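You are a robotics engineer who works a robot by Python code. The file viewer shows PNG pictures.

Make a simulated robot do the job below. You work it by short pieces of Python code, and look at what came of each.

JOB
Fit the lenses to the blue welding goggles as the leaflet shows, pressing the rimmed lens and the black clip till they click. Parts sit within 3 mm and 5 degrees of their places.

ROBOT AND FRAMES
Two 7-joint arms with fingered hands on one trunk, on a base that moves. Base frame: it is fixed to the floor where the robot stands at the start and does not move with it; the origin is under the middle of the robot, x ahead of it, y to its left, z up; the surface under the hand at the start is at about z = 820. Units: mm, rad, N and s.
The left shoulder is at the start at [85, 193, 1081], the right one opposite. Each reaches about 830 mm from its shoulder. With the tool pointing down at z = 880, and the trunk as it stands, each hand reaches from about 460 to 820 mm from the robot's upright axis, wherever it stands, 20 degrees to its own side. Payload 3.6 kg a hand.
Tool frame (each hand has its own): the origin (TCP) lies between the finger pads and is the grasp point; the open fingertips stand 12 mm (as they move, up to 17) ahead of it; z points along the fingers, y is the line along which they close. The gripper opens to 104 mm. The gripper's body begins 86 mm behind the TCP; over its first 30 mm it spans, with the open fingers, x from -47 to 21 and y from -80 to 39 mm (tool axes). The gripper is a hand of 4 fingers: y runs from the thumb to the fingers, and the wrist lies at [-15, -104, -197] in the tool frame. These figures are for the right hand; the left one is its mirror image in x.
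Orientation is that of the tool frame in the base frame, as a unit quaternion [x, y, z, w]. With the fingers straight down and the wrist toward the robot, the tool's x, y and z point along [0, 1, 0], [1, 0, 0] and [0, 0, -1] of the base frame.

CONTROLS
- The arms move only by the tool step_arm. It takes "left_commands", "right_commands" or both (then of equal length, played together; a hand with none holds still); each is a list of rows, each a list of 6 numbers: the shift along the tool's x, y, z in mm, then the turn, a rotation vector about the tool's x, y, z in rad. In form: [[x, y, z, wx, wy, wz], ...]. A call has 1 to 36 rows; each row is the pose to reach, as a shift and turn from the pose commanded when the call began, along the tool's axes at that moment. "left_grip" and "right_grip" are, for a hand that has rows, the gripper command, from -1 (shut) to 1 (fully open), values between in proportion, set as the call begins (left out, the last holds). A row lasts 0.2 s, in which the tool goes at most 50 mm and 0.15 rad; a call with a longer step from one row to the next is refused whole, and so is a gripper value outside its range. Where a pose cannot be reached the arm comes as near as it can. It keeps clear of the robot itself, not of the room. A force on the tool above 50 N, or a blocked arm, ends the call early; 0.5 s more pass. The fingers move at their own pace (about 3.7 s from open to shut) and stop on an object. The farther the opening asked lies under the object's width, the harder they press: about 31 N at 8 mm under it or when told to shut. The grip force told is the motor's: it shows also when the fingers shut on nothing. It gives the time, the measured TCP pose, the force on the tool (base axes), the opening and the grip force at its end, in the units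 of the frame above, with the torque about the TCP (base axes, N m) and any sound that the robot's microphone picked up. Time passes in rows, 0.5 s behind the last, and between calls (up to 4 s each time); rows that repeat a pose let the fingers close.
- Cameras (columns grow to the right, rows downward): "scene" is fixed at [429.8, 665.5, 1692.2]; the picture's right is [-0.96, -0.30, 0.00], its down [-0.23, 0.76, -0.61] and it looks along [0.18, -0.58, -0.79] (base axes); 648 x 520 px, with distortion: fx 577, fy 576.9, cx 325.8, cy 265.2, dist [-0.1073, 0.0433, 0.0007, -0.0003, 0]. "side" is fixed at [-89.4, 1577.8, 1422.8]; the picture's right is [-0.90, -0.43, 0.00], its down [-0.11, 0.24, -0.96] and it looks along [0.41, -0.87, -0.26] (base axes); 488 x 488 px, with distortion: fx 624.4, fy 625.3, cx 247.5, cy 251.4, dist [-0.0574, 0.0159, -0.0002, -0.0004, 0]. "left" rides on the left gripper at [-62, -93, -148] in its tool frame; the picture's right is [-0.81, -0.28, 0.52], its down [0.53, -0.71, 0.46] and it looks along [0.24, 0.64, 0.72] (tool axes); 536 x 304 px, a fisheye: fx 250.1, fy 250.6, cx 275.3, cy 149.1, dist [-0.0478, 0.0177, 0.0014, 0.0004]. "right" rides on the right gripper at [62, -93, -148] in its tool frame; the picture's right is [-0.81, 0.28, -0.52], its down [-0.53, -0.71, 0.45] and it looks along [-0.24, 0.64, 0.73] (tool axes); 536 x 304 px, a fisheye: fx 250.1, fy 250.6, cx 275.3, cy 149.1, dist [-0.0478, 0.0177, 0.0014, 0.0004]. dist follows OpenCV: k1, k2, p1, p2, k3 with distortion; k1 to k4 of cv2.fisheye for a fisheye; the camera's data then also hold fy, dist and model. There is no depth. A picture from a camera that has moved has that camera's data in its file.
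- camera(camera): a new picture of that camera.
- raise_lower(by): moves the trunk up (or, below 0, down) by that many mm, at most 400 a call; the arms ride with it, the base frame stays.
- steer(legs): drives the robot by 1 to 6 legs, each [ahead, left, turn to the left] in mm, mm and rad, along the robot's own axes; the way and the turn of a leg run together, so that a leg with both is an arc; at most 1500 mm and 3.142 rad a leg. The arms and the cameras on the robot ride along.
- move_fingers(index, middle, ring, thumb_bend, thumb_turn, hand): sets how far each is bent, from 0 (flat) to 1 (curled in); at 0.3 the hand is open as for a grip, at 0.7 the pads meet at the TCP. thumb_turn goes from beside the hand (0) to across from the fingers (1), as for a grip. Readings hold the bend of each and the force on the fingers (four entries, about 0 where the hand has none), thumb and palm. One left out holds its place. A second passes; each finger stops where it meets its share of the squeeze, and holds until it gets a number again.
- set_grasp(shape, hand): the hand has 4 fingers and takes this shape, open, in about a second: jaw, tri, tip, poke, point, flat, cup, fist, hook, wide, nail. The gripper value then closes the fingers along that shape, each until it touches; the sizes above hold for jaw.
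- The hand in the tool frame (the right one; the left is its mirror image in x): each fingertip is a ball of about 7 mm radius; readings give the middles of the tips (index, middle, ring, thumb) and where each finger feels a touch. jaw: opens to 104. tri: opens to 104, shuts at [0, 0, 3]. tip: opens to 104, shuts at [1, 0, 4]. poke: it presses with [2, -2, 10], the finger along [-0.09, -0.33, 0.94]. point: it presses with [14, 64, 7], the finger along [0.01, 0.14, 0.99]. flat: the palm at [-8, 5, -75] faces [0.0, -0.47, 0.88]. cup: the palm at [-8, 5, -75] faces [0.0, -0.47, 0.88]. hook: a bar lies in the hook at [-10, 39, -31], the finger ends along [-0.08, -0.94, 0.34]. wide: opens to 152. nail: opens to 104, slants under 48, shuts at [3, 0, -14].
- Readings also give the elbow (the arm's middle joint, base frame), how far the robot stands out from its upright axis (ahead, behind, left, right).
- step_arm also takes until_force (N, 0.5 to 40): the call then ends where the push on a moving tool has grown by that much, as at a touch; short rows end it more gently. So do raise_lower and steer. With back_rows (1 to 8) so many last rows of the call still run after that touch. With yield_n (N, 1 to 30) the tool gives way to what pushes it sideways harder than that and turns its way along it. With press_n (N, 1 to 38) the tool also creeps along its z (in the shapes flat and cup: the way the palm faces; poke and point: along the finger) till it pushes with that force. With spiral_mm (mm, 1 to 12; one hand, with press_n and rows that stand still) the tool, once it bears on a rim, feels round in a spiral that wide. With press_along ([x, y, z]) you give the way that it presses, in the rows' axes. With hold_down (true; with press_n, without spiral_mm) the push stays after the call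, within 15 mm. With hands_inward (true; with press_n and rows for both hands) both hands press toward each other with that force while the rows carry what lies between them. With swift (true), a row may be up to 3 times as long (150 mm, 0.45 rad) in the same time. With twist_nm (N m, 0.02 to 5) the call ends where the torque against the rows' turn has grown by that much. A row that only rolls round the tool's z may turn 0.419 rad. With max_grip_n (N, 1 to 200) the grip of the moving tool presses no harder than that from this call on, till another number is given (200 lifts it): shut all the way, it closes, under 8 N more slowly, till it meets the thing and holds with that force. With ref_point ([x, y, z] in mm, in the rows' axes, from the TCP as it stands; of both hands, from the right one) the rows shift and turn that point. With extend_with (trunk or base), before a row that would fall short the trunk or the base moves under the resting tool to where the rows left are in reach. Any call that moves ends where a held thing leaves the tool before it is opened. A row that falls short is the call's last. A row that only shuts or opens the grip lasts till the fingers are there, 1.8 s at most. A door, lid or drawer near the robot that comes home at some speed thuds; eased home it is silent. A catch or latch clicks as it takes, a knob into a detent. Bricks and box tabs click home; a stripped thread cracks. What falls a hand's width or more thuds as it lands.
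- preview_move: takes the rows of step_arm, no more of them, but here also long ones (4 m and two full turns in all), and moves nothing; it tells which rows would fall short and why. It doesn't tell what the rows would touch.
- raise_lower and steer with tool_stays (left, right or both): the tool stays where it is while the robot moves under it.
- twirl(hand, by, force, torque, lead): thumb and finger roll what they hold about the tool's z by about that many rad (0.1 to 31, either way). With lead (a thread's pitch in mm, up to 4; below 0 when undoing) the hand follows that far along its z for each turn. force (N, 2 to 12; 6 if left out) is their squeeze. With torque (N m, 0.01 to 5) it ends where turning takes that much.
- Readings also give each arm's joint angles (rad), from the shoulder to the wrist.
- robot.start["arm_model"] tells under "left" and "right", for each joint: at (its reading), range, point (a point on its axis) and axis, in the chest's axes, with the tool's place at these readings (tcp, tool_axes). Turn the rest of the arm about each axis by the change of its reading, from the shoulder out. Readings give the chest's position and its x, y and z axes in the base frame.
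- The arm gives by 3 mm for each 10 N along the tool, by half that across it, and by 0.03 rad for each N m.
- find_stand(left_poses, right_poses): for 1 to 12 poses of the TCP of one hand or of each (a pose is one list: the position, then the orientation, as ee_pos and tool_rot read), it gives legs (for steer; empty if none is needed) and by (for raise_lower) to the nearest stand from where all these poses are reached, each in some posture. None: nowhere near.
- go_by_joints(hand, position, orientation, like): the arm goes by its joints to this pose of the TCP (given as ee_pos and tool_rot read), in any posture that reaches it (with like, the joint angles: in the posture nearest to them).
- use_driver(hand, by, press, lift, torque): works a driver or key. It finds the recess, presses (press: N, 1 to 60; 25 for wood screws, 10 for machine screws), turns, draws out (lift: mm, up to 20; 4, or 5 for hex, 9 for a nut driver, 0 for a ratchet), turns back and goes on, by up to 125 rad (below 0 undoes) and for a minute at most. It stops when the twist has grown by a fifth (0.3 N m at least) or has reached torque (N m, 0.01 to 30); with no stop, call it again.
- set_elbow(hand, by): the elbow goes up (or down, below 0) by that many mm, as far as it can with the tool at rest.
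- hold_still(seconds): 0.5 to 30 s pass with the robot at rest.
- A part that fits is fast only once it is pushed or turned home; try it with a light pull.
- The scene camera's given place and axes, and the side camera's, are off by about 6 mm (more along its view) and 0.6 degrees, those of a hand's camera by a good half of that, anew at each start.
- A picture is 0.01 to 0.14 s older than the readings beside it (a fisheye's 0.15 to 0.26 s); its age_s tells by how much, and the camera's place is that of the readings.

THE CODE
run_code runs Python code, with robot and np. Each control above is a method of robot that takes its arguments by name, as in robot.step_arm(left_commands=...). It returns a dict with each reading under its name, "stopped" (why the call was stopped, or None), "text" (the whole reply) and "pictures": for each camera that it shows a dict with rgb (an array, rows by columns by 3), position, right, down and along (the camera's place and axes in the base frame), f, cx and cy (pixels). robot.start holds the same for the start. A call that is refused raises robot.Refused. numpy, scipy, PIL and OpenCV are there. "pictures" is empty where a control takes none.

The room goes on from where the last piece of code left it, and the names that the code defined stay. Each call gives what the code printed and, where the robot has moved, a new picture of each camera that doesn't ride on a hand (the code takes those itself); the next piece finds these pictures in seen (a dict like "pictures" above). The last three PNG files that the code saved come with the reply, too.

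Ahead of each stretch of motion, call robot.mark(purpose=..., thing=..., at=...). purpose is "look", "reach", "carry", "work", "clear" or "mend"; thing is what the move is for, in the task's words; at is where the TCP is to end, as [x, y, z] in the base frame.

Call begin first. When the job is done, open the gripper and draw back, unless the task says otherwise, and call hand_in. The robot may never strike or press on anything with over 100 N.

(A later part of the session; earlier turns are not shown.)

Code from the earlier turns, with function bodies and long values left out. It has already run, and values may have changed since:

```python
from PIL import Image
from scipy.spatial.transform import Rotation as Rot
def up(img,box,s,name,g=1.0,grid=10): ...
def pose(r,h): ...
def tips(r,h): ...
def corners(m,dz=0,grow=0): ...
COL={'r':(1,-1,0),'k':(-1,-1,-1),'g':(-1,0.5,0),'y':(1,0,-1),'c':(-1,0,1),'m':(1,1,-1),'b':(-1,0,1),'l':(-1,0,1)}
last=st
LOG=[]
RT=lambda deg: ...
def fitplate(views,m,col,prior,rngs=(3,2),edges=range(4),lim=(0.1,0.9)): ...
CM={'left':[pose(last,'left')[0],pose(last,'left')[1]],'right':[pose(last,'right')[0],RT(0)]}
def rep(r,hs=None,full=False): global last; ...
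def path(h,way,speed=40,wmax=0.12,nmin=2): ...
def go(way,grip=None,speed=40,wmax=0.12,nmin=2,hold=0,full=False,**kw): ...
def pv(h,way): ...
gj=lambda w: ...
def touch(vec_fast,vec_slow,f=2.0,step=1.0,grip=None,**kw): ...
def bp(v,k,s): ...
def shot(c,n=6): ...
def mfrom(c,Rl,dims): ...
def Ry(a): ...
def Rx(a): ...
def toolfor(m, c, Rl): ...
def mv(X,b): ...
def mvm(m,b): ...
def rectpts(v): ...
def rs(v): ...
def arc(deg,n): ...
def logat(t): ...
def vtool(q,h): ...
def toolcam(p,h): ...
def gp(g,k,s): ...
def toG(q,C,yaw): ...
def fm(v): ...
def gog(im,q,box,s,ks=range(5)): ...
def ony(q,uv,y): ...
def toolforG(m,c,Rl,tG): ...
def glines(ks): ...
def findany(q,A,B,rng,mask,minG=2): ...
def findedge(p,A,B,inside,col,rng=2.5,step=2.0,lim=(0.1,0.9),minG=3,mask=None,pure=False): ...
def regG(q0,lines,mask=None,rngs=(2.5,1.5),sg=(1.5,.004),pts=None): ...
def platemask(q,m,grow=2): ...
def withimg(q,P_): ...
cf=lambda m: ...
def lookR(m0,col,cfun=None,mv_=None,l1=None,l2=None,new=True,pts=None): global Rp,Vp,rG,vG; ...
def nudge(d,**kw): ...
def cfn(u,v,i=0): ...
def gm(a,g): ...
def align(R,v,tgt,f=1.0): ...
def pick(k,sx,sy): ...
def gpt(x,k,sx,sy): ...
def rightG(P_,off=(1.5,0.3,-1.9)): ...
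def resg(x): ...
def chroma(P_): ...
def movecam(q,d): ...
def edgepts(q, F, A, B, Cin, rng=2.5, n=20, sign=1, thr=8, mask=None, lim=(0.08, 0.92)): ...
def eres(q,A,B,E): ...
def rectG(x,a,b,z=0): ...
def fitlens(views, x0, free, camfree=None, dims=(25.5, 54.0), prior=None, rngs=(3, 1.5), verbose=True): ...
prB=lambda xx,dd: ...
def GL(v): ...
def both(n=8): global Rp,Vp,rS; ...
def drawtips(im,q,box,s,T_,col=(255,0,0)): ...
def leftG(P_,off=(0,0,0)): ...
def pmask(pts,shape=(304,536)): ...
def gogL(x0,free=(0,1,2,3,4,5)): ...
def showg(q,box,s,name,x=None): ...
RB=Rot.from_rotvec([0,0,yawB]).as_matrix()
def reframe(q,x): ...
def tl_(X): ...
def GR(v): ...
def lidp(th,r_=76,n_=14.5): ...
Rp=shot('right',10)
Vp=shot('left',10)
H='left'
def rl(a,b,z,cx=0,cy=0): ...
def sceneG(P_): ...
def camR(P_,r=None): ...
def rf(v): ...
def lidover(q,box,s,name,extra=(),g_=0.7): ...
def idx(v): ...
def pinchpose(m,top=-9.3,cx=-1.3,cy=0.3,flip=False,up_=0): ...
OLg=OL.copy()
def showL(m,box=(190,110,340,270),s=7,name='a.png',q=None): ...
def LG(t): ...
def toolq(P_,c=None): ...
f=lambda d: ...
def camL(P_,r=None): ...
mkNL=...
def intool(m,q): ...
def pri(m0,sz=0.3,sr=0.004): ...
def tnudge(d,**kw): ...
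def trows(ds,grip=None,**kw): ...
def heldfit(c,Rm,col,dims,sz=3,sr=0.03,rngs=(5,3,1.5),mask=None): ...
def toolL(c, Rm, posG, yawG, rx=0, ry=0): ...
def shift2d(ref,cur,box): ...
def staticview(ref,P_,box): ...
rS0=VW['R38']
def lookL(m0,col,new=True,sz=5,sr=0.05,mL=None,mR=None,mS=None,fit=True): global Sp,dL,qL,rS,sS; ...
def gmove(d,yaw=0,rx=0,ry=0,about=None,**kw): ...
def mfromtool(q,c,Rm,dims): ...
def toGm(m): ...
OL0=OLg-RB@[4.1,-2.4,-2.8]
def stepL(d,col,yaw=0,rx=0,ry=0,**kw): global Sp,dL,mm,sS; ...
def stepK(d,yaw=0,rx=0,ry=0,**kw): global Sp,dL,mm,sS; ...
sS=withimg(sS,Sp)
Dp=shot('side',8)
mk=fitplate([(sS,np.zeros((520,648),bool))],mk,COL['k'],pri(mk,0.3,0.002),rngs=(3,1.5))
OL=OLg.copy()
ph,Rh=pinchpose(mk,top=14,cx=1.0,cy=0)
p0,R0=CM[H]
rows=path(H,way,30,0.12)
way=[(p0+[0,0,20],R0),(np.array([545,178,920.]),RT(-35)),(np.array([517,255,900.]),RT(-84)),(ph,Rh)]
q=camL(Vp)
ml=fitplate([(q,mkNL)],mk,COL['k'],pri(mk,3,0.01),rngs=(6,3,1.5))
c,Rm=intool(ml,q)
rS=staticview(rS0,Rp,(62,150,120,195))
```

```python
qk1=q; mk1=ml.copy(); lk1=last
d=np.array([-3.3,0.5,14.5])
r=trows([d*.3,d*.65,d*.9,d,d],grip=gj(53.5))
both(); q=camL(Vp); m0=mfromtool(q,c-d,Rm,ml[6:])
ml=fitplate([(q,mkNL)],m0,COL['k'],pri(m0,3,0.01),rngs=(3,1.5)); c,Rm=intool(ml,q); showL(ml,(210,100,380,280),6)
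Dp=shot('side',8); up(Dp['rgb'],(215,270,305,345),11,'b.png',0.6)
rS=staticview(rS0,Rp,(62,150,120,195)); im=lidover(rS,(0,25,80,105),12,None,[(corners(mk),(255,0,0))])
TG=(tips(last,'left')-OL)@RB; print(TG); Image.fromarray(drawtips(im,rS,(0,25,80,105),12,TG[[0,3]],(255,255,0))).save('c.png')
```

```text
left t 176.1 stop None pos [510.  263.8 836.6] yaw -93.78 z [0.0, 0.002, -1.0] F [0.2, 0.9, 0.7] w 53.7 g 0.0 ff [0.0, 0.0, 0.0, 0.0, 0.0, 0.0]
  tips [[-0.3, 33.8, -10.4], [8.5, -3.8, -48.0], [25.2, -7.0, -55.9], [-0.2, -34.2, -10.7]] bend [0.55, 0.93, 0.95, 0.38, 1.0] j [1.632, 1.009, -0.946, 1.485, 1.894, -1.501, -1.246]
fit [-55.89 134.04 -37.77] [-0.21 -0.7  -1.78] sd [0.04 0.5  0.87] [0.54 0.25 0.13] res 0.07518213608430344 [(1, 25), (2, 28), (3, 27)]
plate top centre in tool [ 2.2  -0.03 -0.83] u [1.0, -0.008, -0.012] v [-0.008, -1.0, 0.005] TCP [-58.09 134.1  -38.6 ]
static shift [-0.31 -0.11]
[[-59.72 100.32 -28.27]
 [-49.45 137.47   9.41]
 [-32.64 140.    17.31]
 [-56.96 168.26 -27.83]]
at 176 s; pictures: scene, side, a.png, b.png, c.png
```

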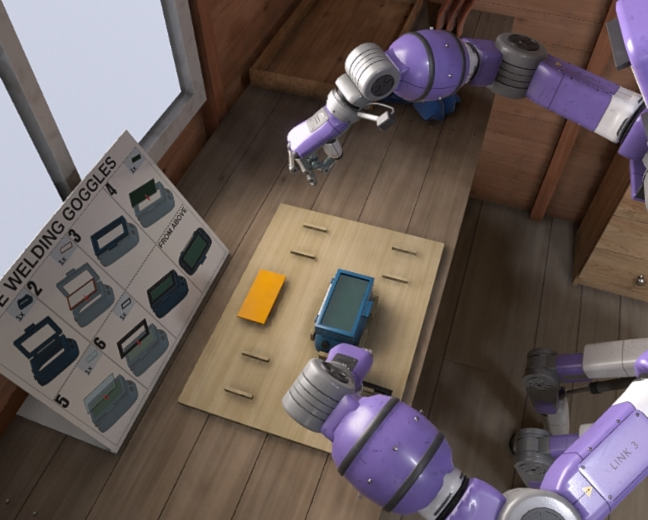

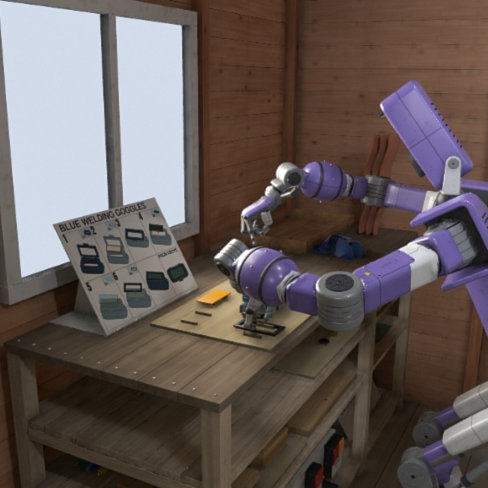

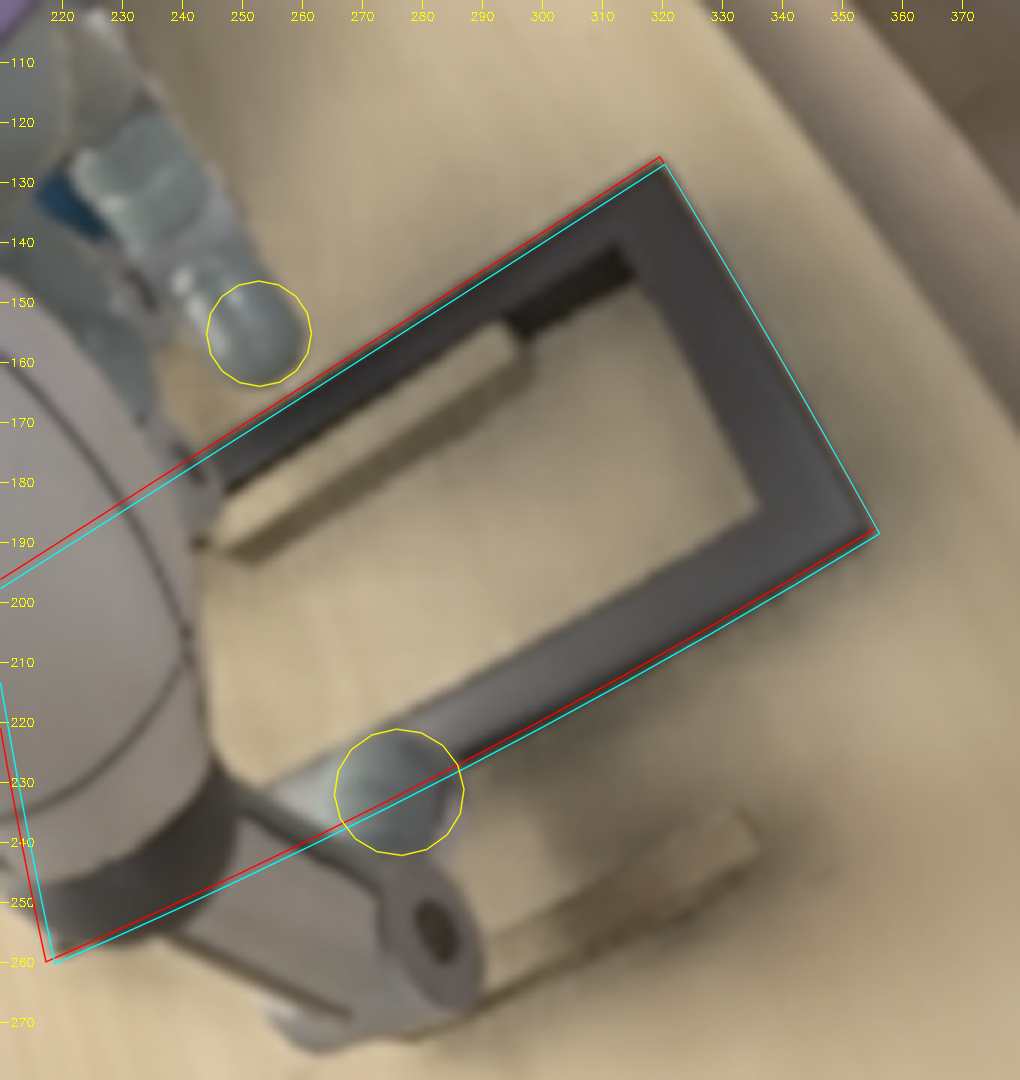

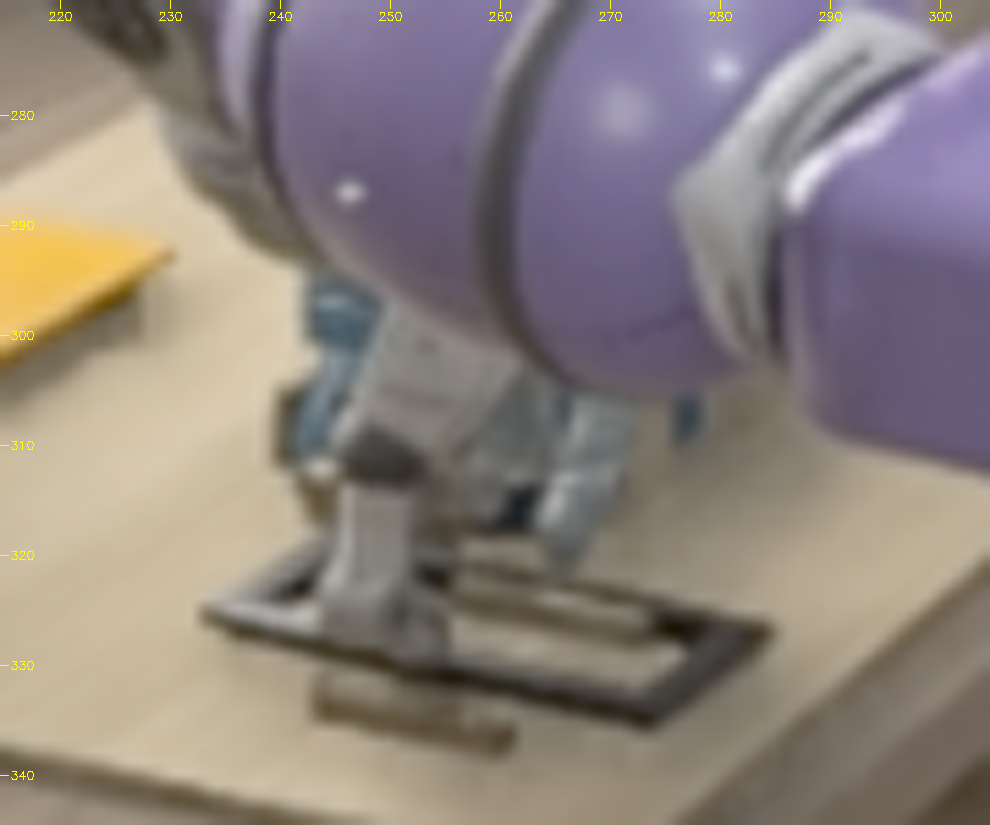

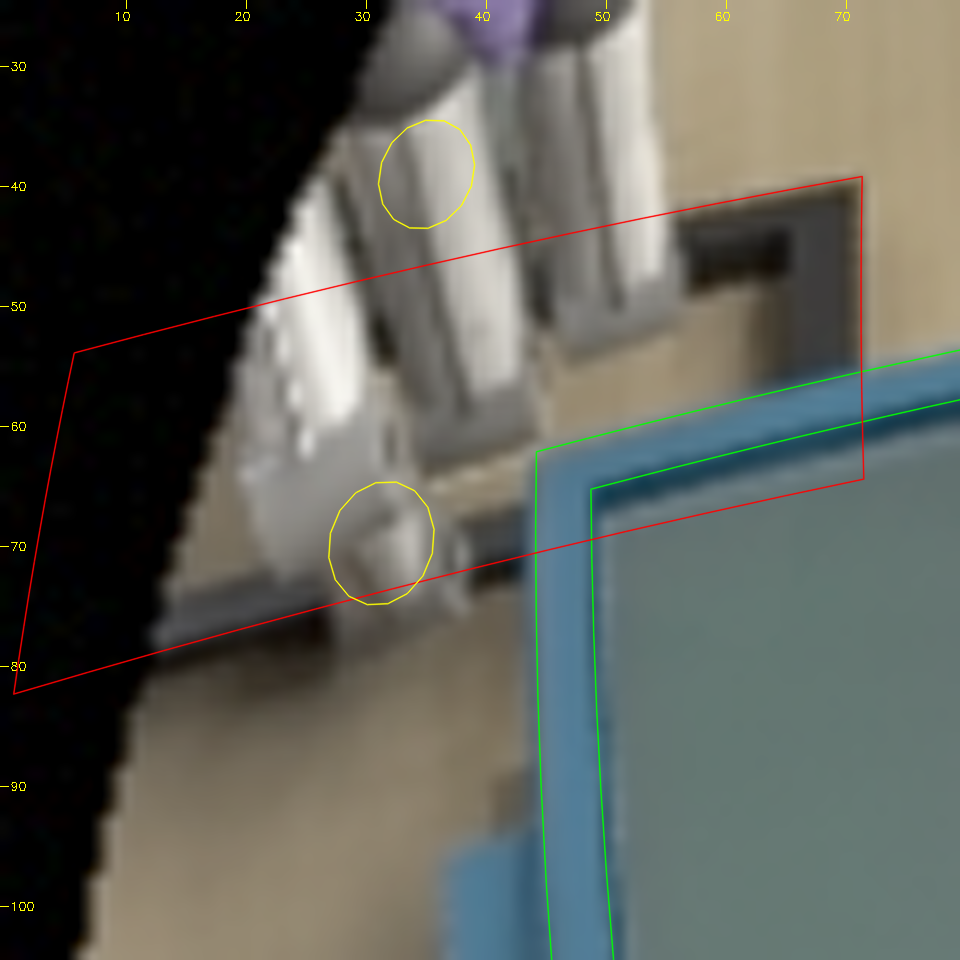

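```python
def refit(d=np.zeros(3),sr=0.01,rngs=(3,1.5)):
    global q,ml,c,Rm
    both(); q=camL(Vp); m0=mfromtool(q,c-d,Rm,ml[6:])
    ml=fitplate([(q,mkNL)],m0,COL['k'],pri(m0,3,sr),rngs=rngs); c,Rm=intool(ml,q); showL(ml,(210,100,380,280),6)
d=np.array([0.8,0.5,4.0])
r=trows([d*.4,d*.75,d,d]); refit(d)
```

```text
left t 177.0 stop None pos [510.6 263.3 832. ] yaw -93.78 z [0.0, 0.004, -1.0] F [0.4, 0.7, 1.9] w 53.4 g 0.1 ff [0.5, 0.0, 0.0, 0.1, 1.1, 0.0]
  tips [[-0.3, 33.8, -10.4], [8.5, -3.8, -48.0], [25.2, -7.0, -55.9], [0.3, -35.1, -11.1]] bend [0.55, 0.93, 0.95, 0.38, 1.0] j [1.628, 1.004, -0.948, 1.478, 1.89, -1.497, -1.25]
   {'left_touch': [[0.2, 28.5, -4.9], None, None, [0.1, -30.0, -4.8]]}
fit [-55.83 133.97 -39.44] [-0.07 -0.8  -1.78] sd [0.04 0.5  0.87] [0.54 0.26 0.13] res 0.09923106113315935 [(1, 26), (2, 28), (3, 24)]
plate top centre in tool [ 1.64 -0.43 -3.76] u [1.0, -0.008, -0.014] v [-0.008, -1.0, 0.005] TCP [-57.48 133.62 -43.2 ]
at 177 s; pictures: scene, side, a.png
```

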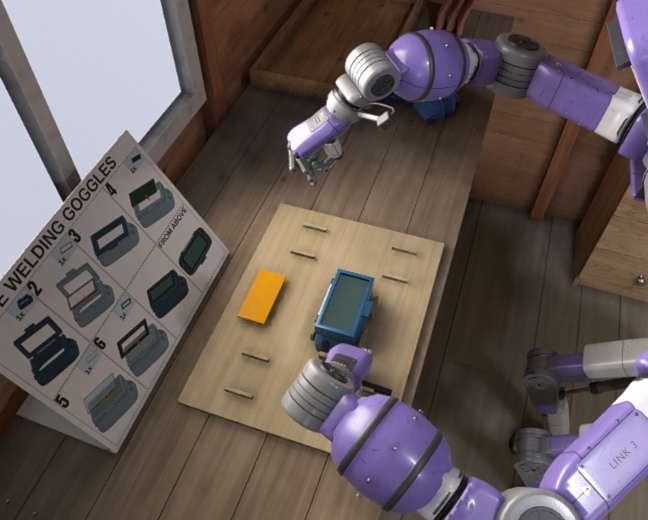

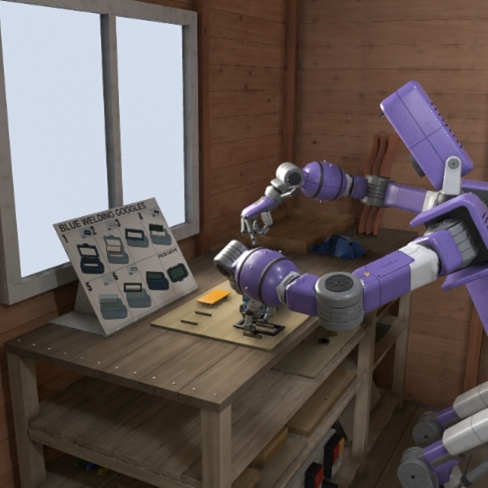

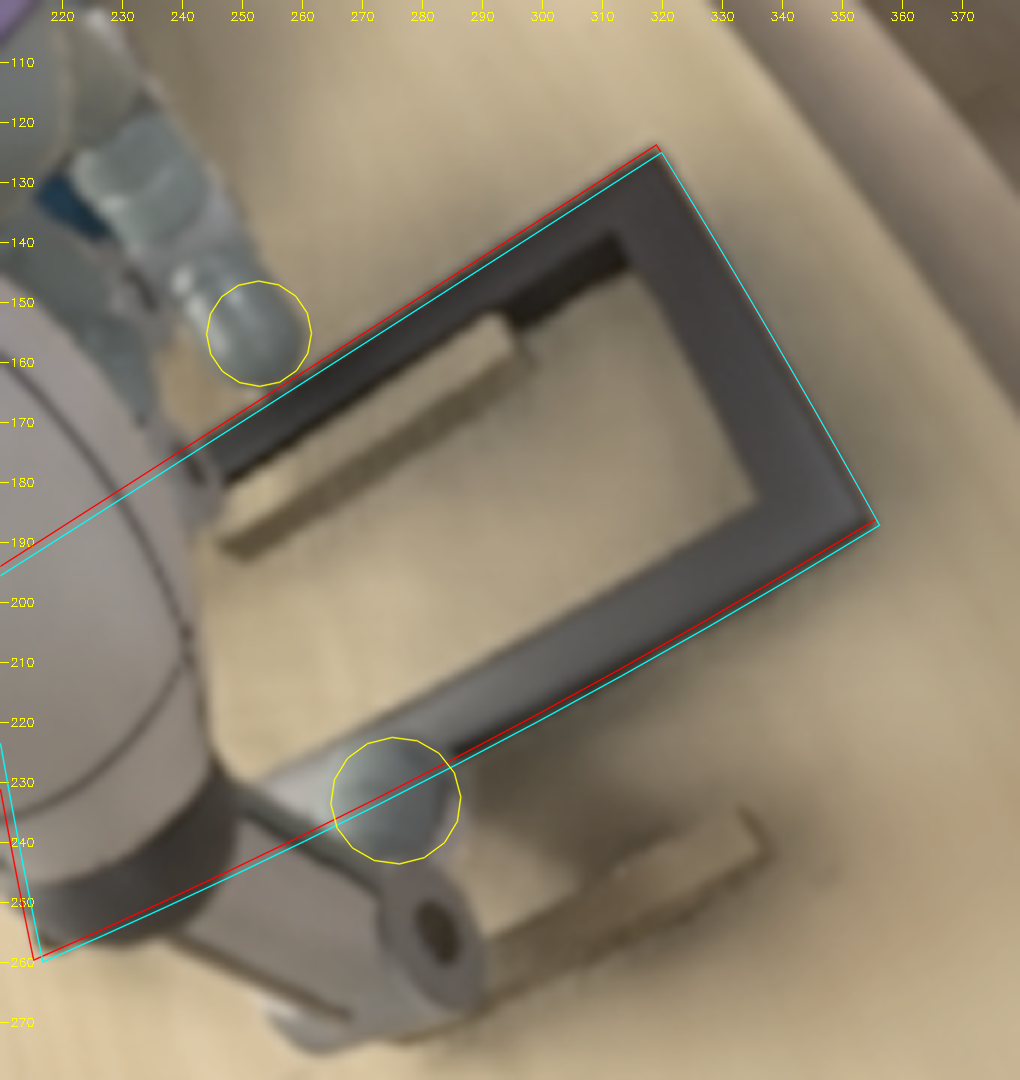

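```python
d=np.array([0.2,-0.2,1.4])
r=trows([d*.6,d]); refit(d*.4)
```

```text
left t 177.9 stop None pos [512.4 262.6 831.9] yaw -93.78 z [0.0, 0.002, -1.0] F [-1.5, 0.1, 3.1] w 53.4 g 0.1 ff [1.5, 0.1, 0.1, 0.1, 1.7, 0.0]
  tips [[-0.3, 33.8, -10.4], [8.5, -3.8, -48.0], [25.2, -7.0, -55.9], [-0.4, -35.0, -10.8]] bend [0.55, 0.93, 0.95, 0.38, 1.0] j [1.627, 1.0, -0.948, 1.473, 1.888, -1.497, -1.255]
   {'left_touch': [[0.0, 29.0, -6.4], None, None, [-0.6, -30.2, -6.0]]}
fit [-54.53 132.99 -38.27] [-0.23 -0.61 -1.67] sd [0.04 0.51 0.88] [0.54 0.29 0.13] res 0.07190026656544259 [(1, 26), (2, 28), (3, 22)]
plate top centre in tool [ 1.13 -0.07 -5.03] u [1.0, -0.01, -0.011] v [-0.01, -1.0, 0.006] TCP [-55.66 132.97 -43.3 ]
at 178 s; pictures: scene, side, a.png
```

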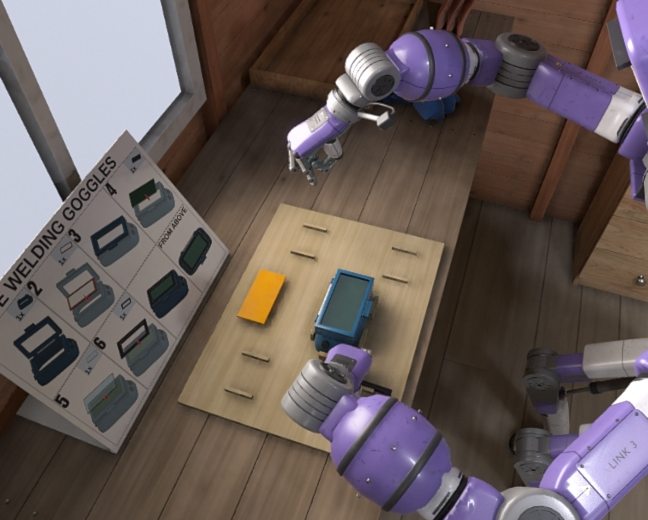

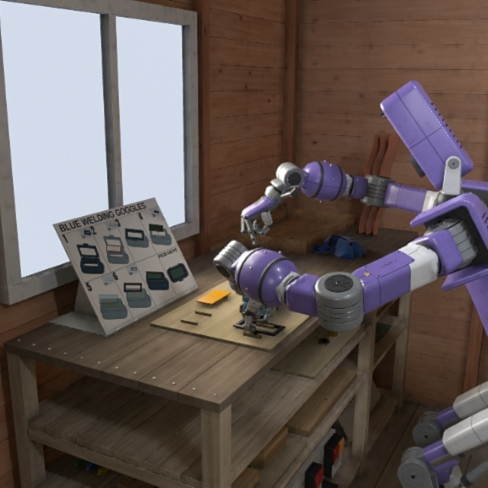

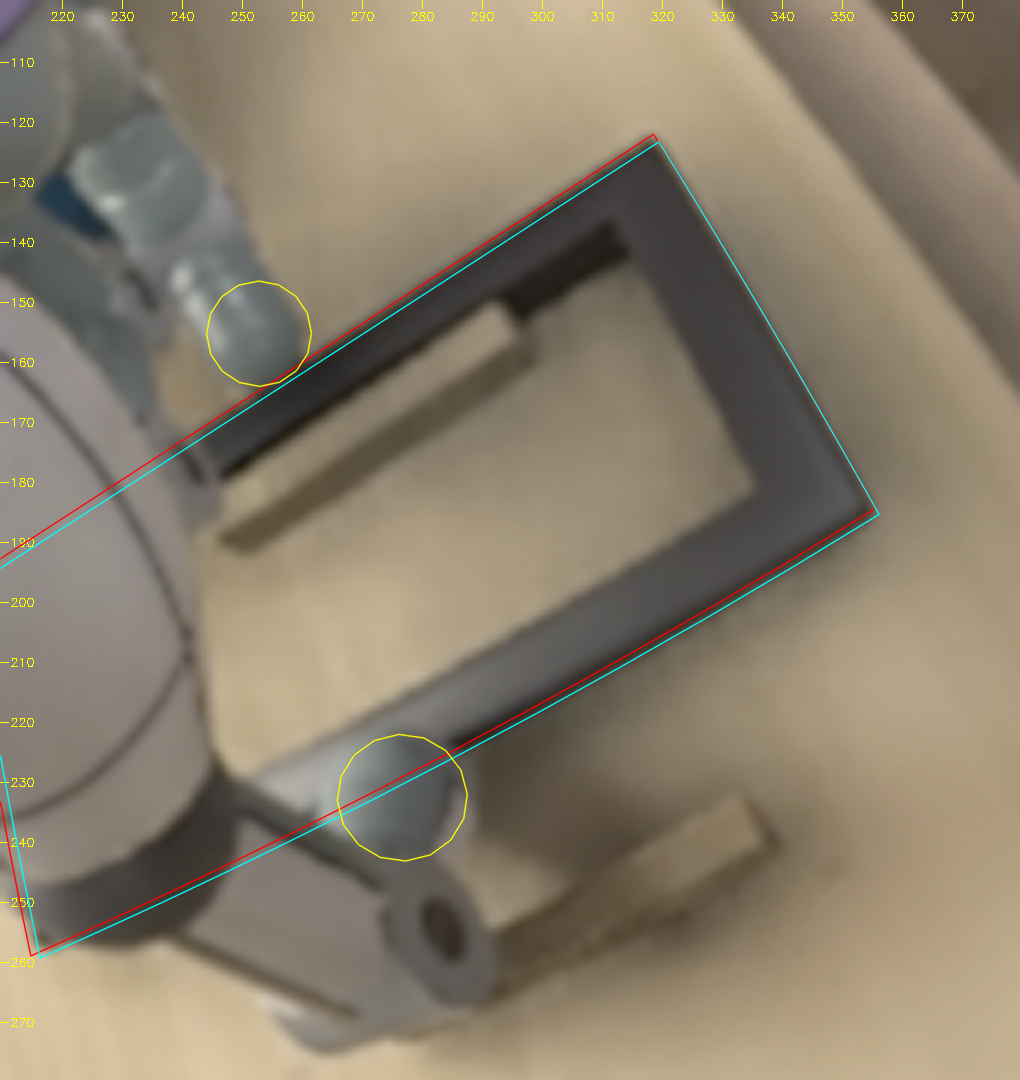

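```python
r=trows([[0,0,0.3]]*4,grip=gj(40),max_grip_n=7.5); refit(np.zeros(3))
```

```text
left t 178.9 stop None pos [512.4 262.4 832. ] yaw -93.78 z [0.002, 0.002, -1.0] F [-0.3, -0.1, 5.8] w 53.1 g 4.9 ff [4.0, 0.0, 0.1, 0.0, 5.1, 0.1]
  tips [[0.2, 33.3, -9.7], [8.5, -3.9, -54.1], [24.8, -7.1, -61.2], [0.1, -33.7, -10.3]] bend [0.57, 0.97, 0.99, 0.38, 1.0] j [1.627, 1.0, -0.948, 1.475, 1.888, -1.496, -1.255]
   {'left_mean force': [-0.78, 0.44, 5.23], 'left_touch': [[0.3, 28.4, -6.3], None, None, [0.3, -30.1, -6.6]], 'right_mean force': [-0.02, 0.14, -0.01]}
fit [-54.57 132.97 -38.33] [-0.24 -0.65 -1.74] sd [0.04 0.51 0.87] [0.54 0.27 0.13] res 0.023817905696222896 [(1, 26), (2, 28), (3, 23)]
plate top centre in tool [ 1.09 -0.25 -4.87] u [1.0, -0.009, -0.009] v [-0.009, -1.0, 0.006] TCP [-55.66 132.77 -43.2 ]
at 179 s; pictures: scene, side, a.png
```

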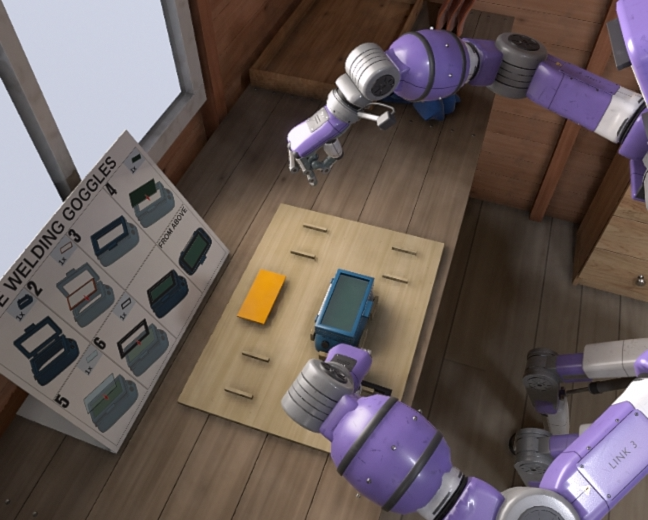

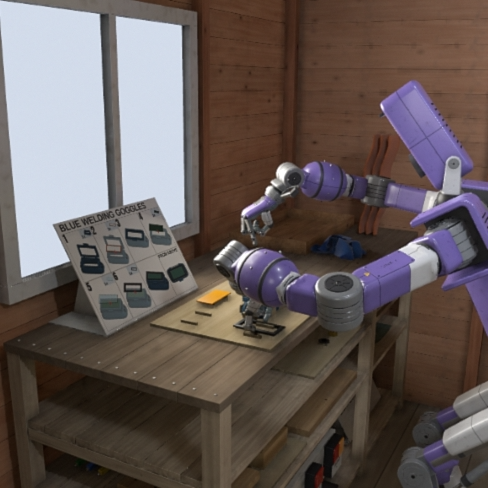

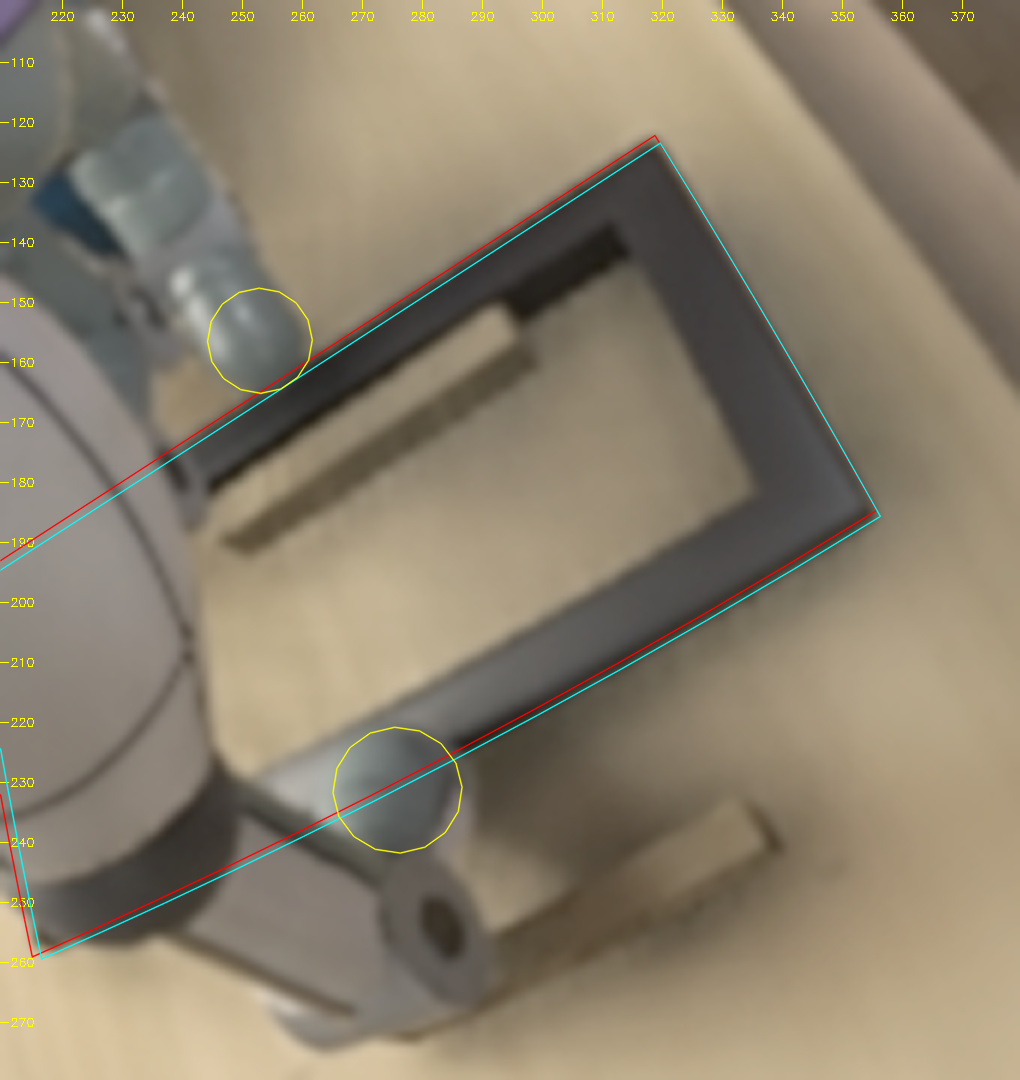

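```python
robot.mark(purpose='carry',thing='black clip',at=[561.,129.,890.])
r=trows([[0,0,-z] for z in (1,2,3,4,5,6.5,8,8)]); refit(np.array([0,0,-1.]),sr=0.05,rngs=(4,3,1.5))
Dp=shot('side',8); up(Dp['rgb'],(215,270,305,345),11,'b.png',0.6);
```

```text
left t 180.6 stop None pos [510.9 263.4 838.3] yaw -93.78 z [0.0, 0.002, -1.0] F [-0.1, 0.5, -0.2] w 53.1 g 7.6 ff [4.9, 0.0, 0.0, 0.0, 4.8, 0.0]
  tips [[-0.1, 31.7, -10.4], [8.6, -3.0, -58.1], [26.1, -4.2, -64.8], [-0.8, -33.0, -11.6]] bend [0.57, 1.0, 1.0, 0.38, 1.0] j [1.635, 1.005, -0.941, 1.482, 1.892, -1.508, -1.243]
   {'left_touch': [[4.4, 30.2, -4.8], None, None, [1.6, -29.2, -3.3]]}
fit [-56.62 134.03 -32.68] [ 0.17 -3.79 -0.83] sd [0.05 1.32 2.3 ] [1.47 0.31 0.14] res 0.090806830564168 [(1, 27), (2, 28), (3, 24)]
plate top centre in tool [ 0.55 -0.33 -4.22] u [0.998, -0.025, -0.066] v [-0.025, -1.0, -0.002] TCP [-57.18 133.73 -36.9 ]
at 181 s; pictures: scene, side, a.png, b.png
```

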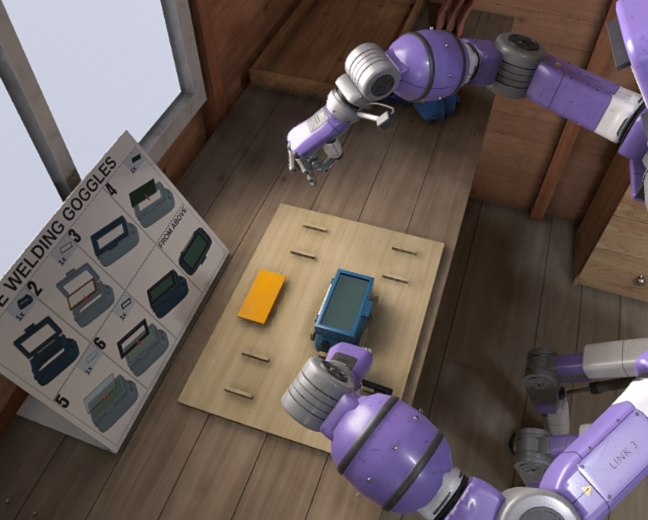

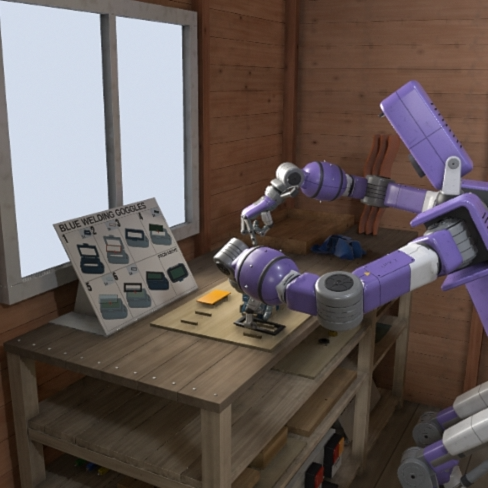

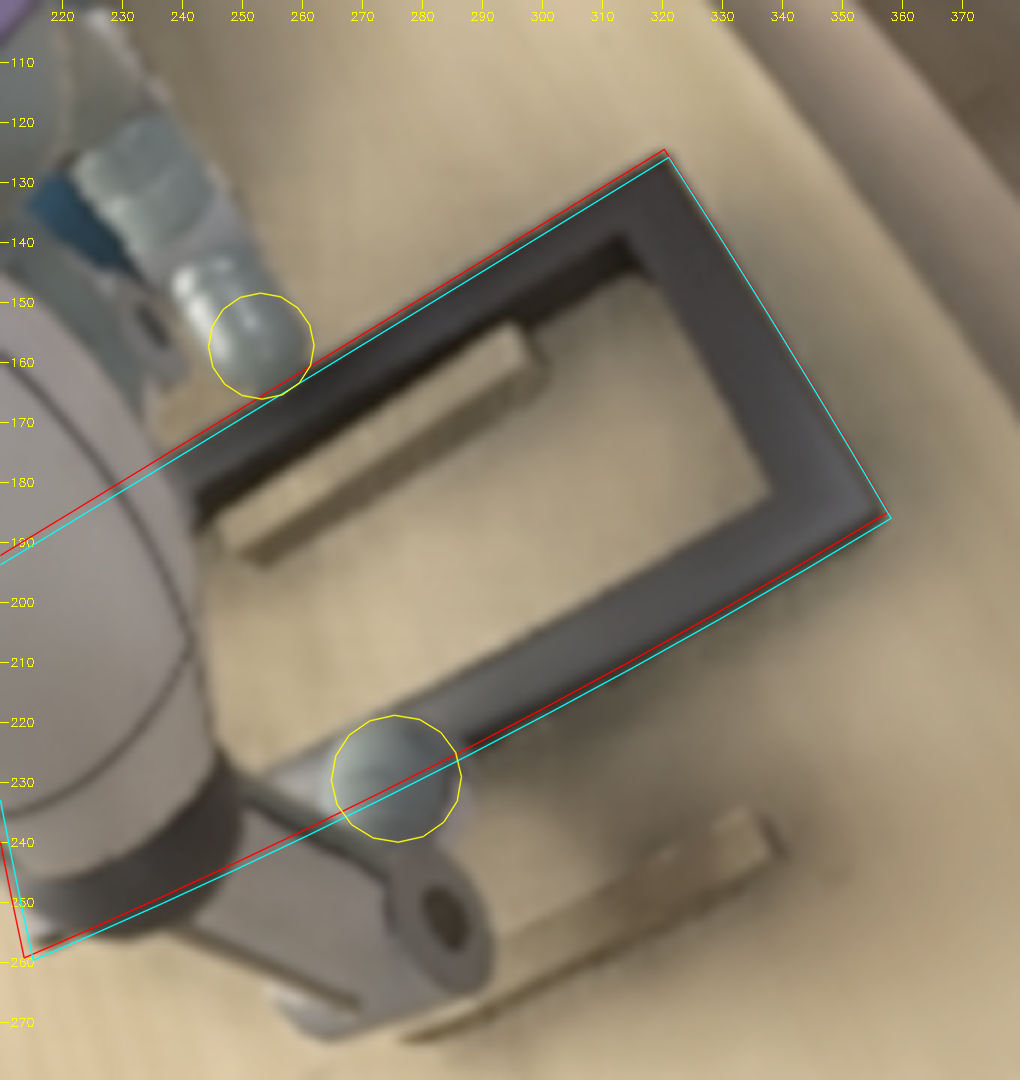

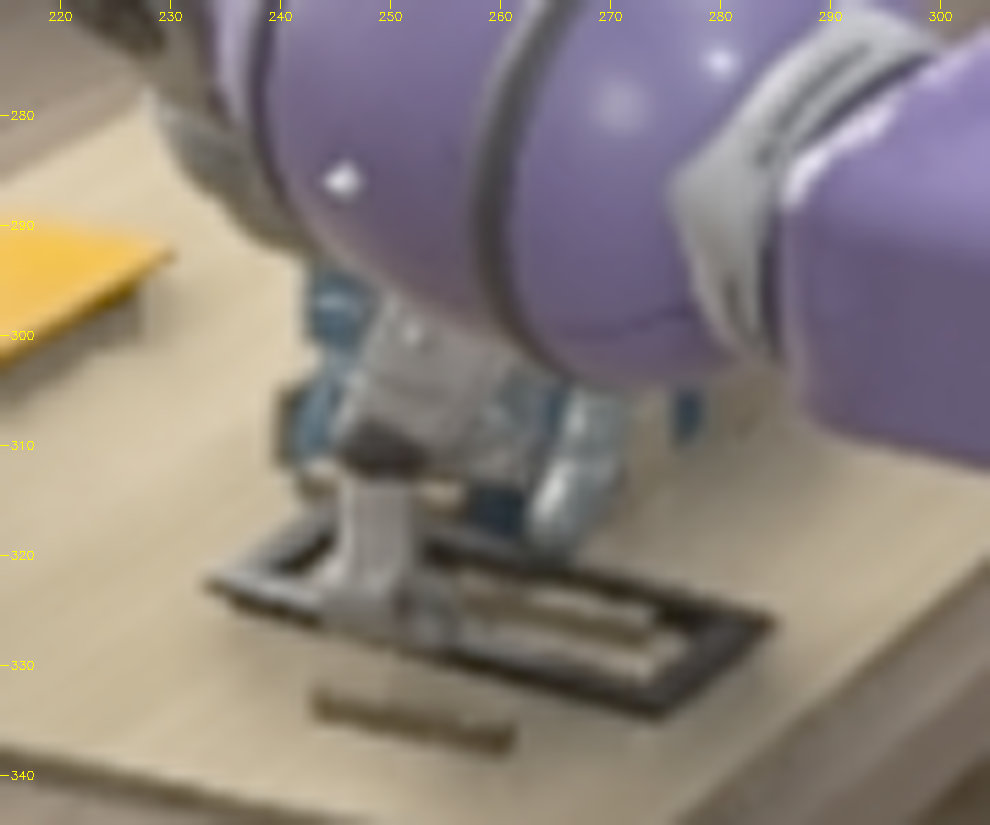

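```python
r=trows([[0,0,-z] for z in (1.5,4,7,10,13,14,14)]); refit(np.zeros(3),sr=0.05,rngs=(4,3,1.5))
Dp=shot('side',8); up(Dp['rgb'],(215,270,305,345),11,'b.png',0.6);
```

```text
left t 182.1 stop None pos [511.5 263.1 852.7] yaw -93.78 z [0.0, 0.002, -1.0] F [-0.5, -0.6, -1.4] w 53.1 g 7.5 ff [4.9, 0.1, 0.0, 0.0, 4.8, 0.0]
  tips [[-0.1, 31.7, -10.4], [8.6, -3.0, -58.1], [26.1, -4.2, -64.8], [-0.8, -33.0, -11.6]] bend [0.57, 1.0, 1.0, 0.38, 1.0] j [1.656, 1.005, -0.93, 1.487, 1.899, -1.534, -1.223]
   {'left_touch': [[3.8, 30.4, -3.6], None, None, [1.8, -29.1, -2.6]]}
fit [-55.92 133.84 -17.91] [ 0.57 -3.75 -1.01] sd [0.05 1.33 2.31] [1.46 0.33 0.13] res 0.07592959835106361 [(1, 27), (2, 28), (3, 23)]
plate top centre in tool [ 0.64 -0.43 -4.59] u [0.998, -0.021, -0.065] v [-0.022, -1.0, -0.009] TCP [-56.58 133.44 -22.5 ]
at 182 s; pictures: scene, side, a.png, b.png
```

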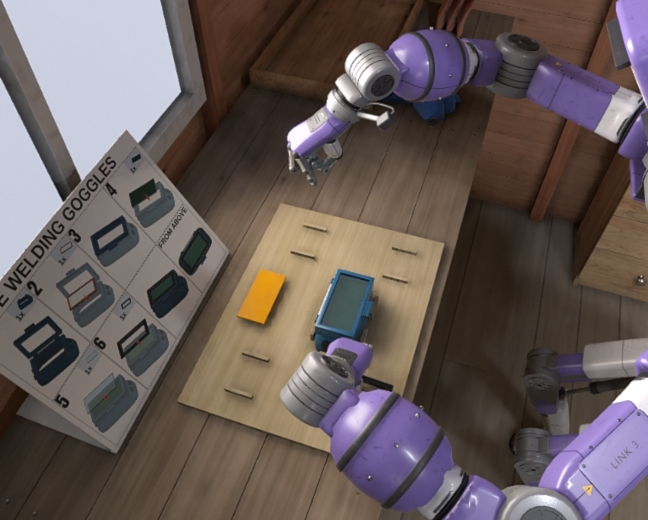

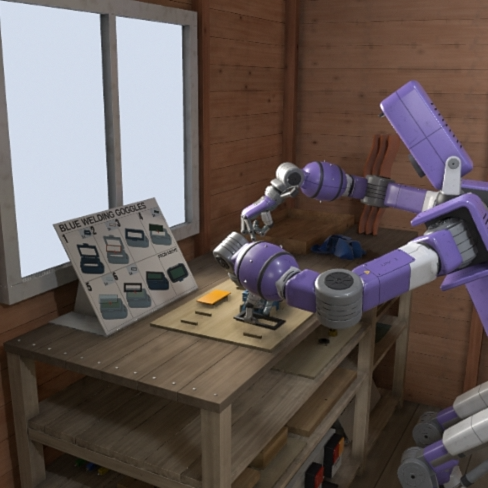

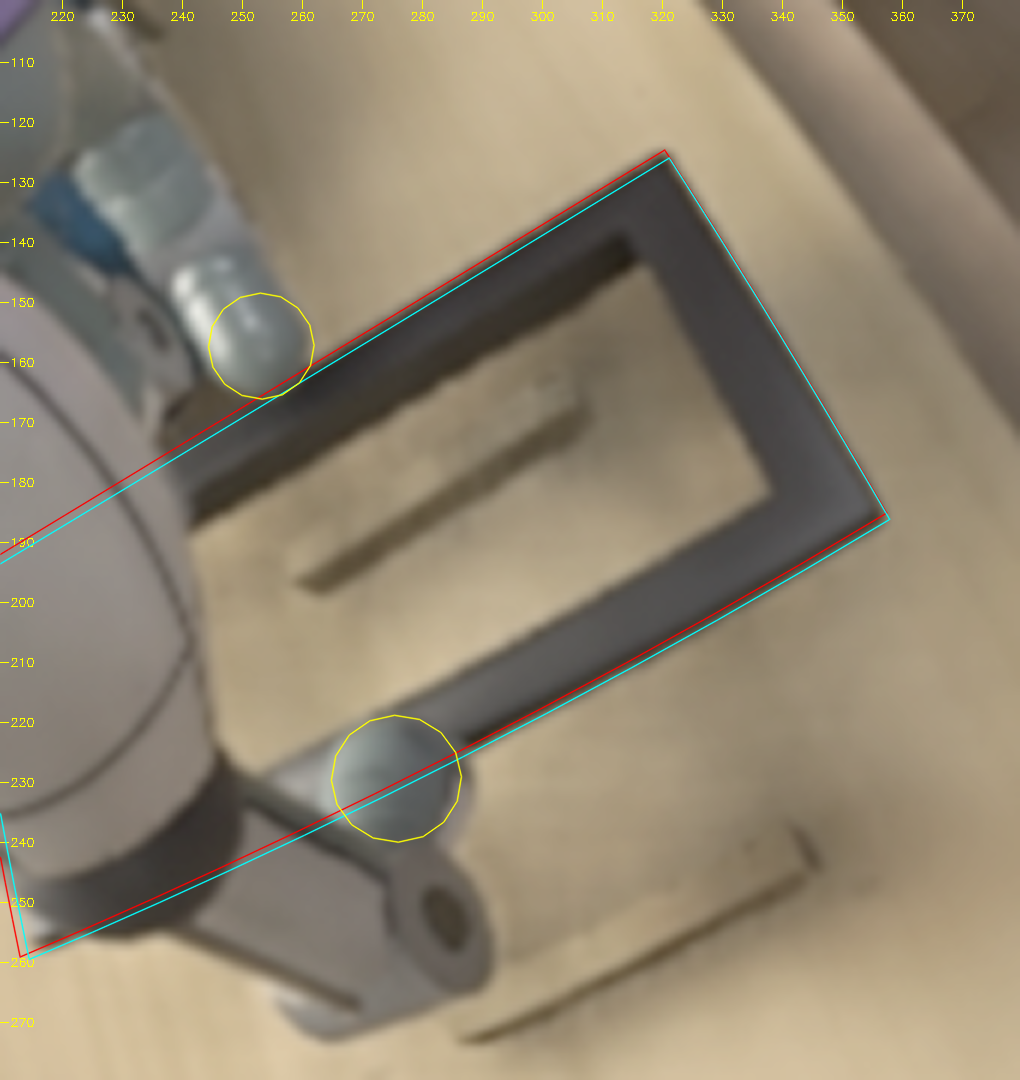

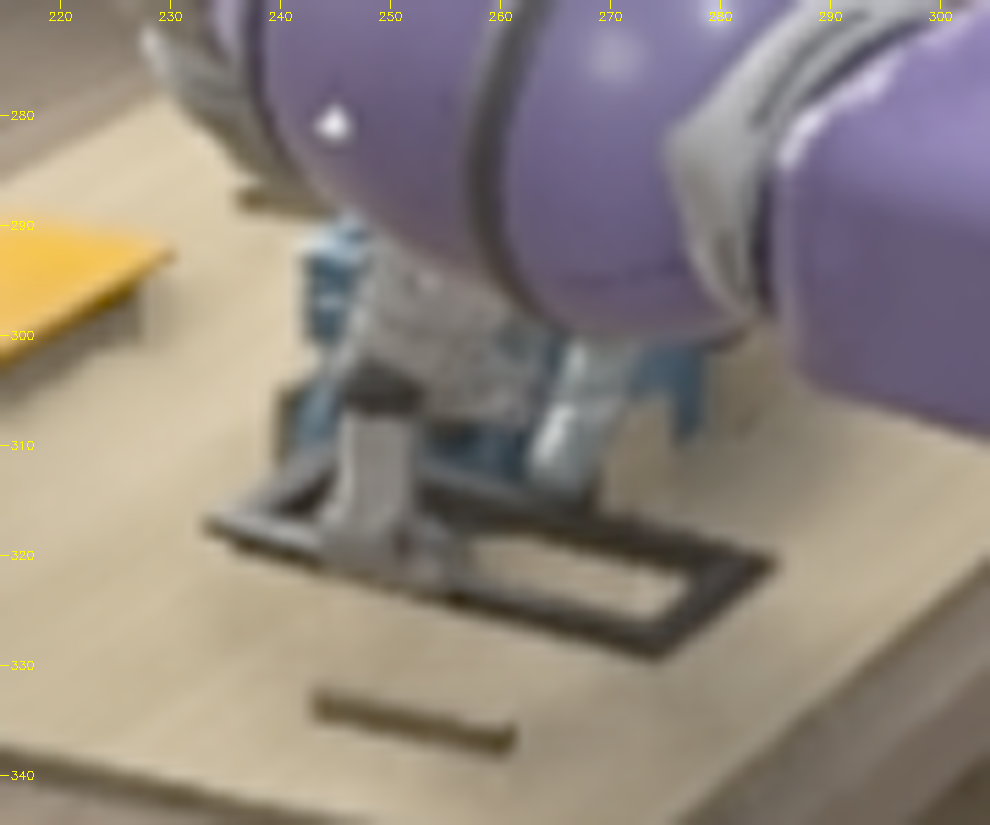

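```python
OL=OL0.copy()
pf,Rf=toolL(np.array([0.7,0,-4.4]),Rm,[0.2,-0.3,24.5],90); print(pf,Rf.round(3))
p0,R0=CM[H]
sl=lambda t:R0@Rot.from_rotvec(Rot.from_matrix(R0.T@Rf).as_rotvec()*t).as_matrix()
way=[(p0+[0,0,36],sl(0.08)),(np.array([522,238,914.]),sl(0.4)),(np.array([553,155,914.]),sl(0.9)),(pf,Rf)]
r=go(way,speed=16,wmax=0.085,hold=2)
both(); Sp=shot('scene',8); sS=withimg(sS,Sp)
ml,c2,Rm2=heldfit(c,Rm,COL['k'],ml[6:],sr=0.05,rngs=(2,1.5))
showL(ml,(190,100,400,290),5)
rS=staticview(rS0,Rp,(62,150,120,195)); ex=[(corners(ml),(255,0,0))]
lidover(rS,(20,30,140,165),8,'b.png',ex); lidover(sS,(300,280,380,350),13,'c.png',ex);
```

```text
[560.62 129.4  898.16] [[ 0.05  1.    0.01]
 [ 1.   -0.05 -0.07]
 [-0.07  0.01 -1.  ]]
left t 187.0 stop None pos [561.4 129.2 898. ] yaw -2.82 z [0.01, -0.062, -0.998] F [-0.1, 0.5, -0.2] w 53.8 g 7.4 ff [5.2, 0.1, 0.1, 0.0, 5.2, 0.1]
  tips [[-0.1, 32.2, -8.3], [8.6, -3.0, -58.1], [26.1, -4.2, -64.8], [-0.8, -33.0, -11.6]] bend [0.56, 1.0, 1.0, 0.38, 1.0] j [1.82, 0.808, -1.112, 2.005, 0.901, -1.47, 1.044]
   {'left_mean force': [0.28, 0.36, 0.45], 'left_touch': [[3.9, 31.0, -2.9], None, None, [2.1, -28.9, -2.8]], 'right_mean force': [0.01, 0.07, 0.05]}
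fit [ 0.77 -0.57 24.24] [-1.02  0.21 89.04] sd [1.39 0.09 2.34] [0.45 1.46 0.15] res 0.09228876357047415 [(1, 26), (2, 28), (3, 10)]
plate top centre in tool [ 0.63 -0.21 -4.29] u [0.999, -0.006, -0.044] v [-0.006, -1.0, -0.016] TCP [ 1.01 -1.46 20.  ]
static shift [-0.3  -0.05]
at 187 s; pictures: scene, side, a.png, b.png, c.png
```

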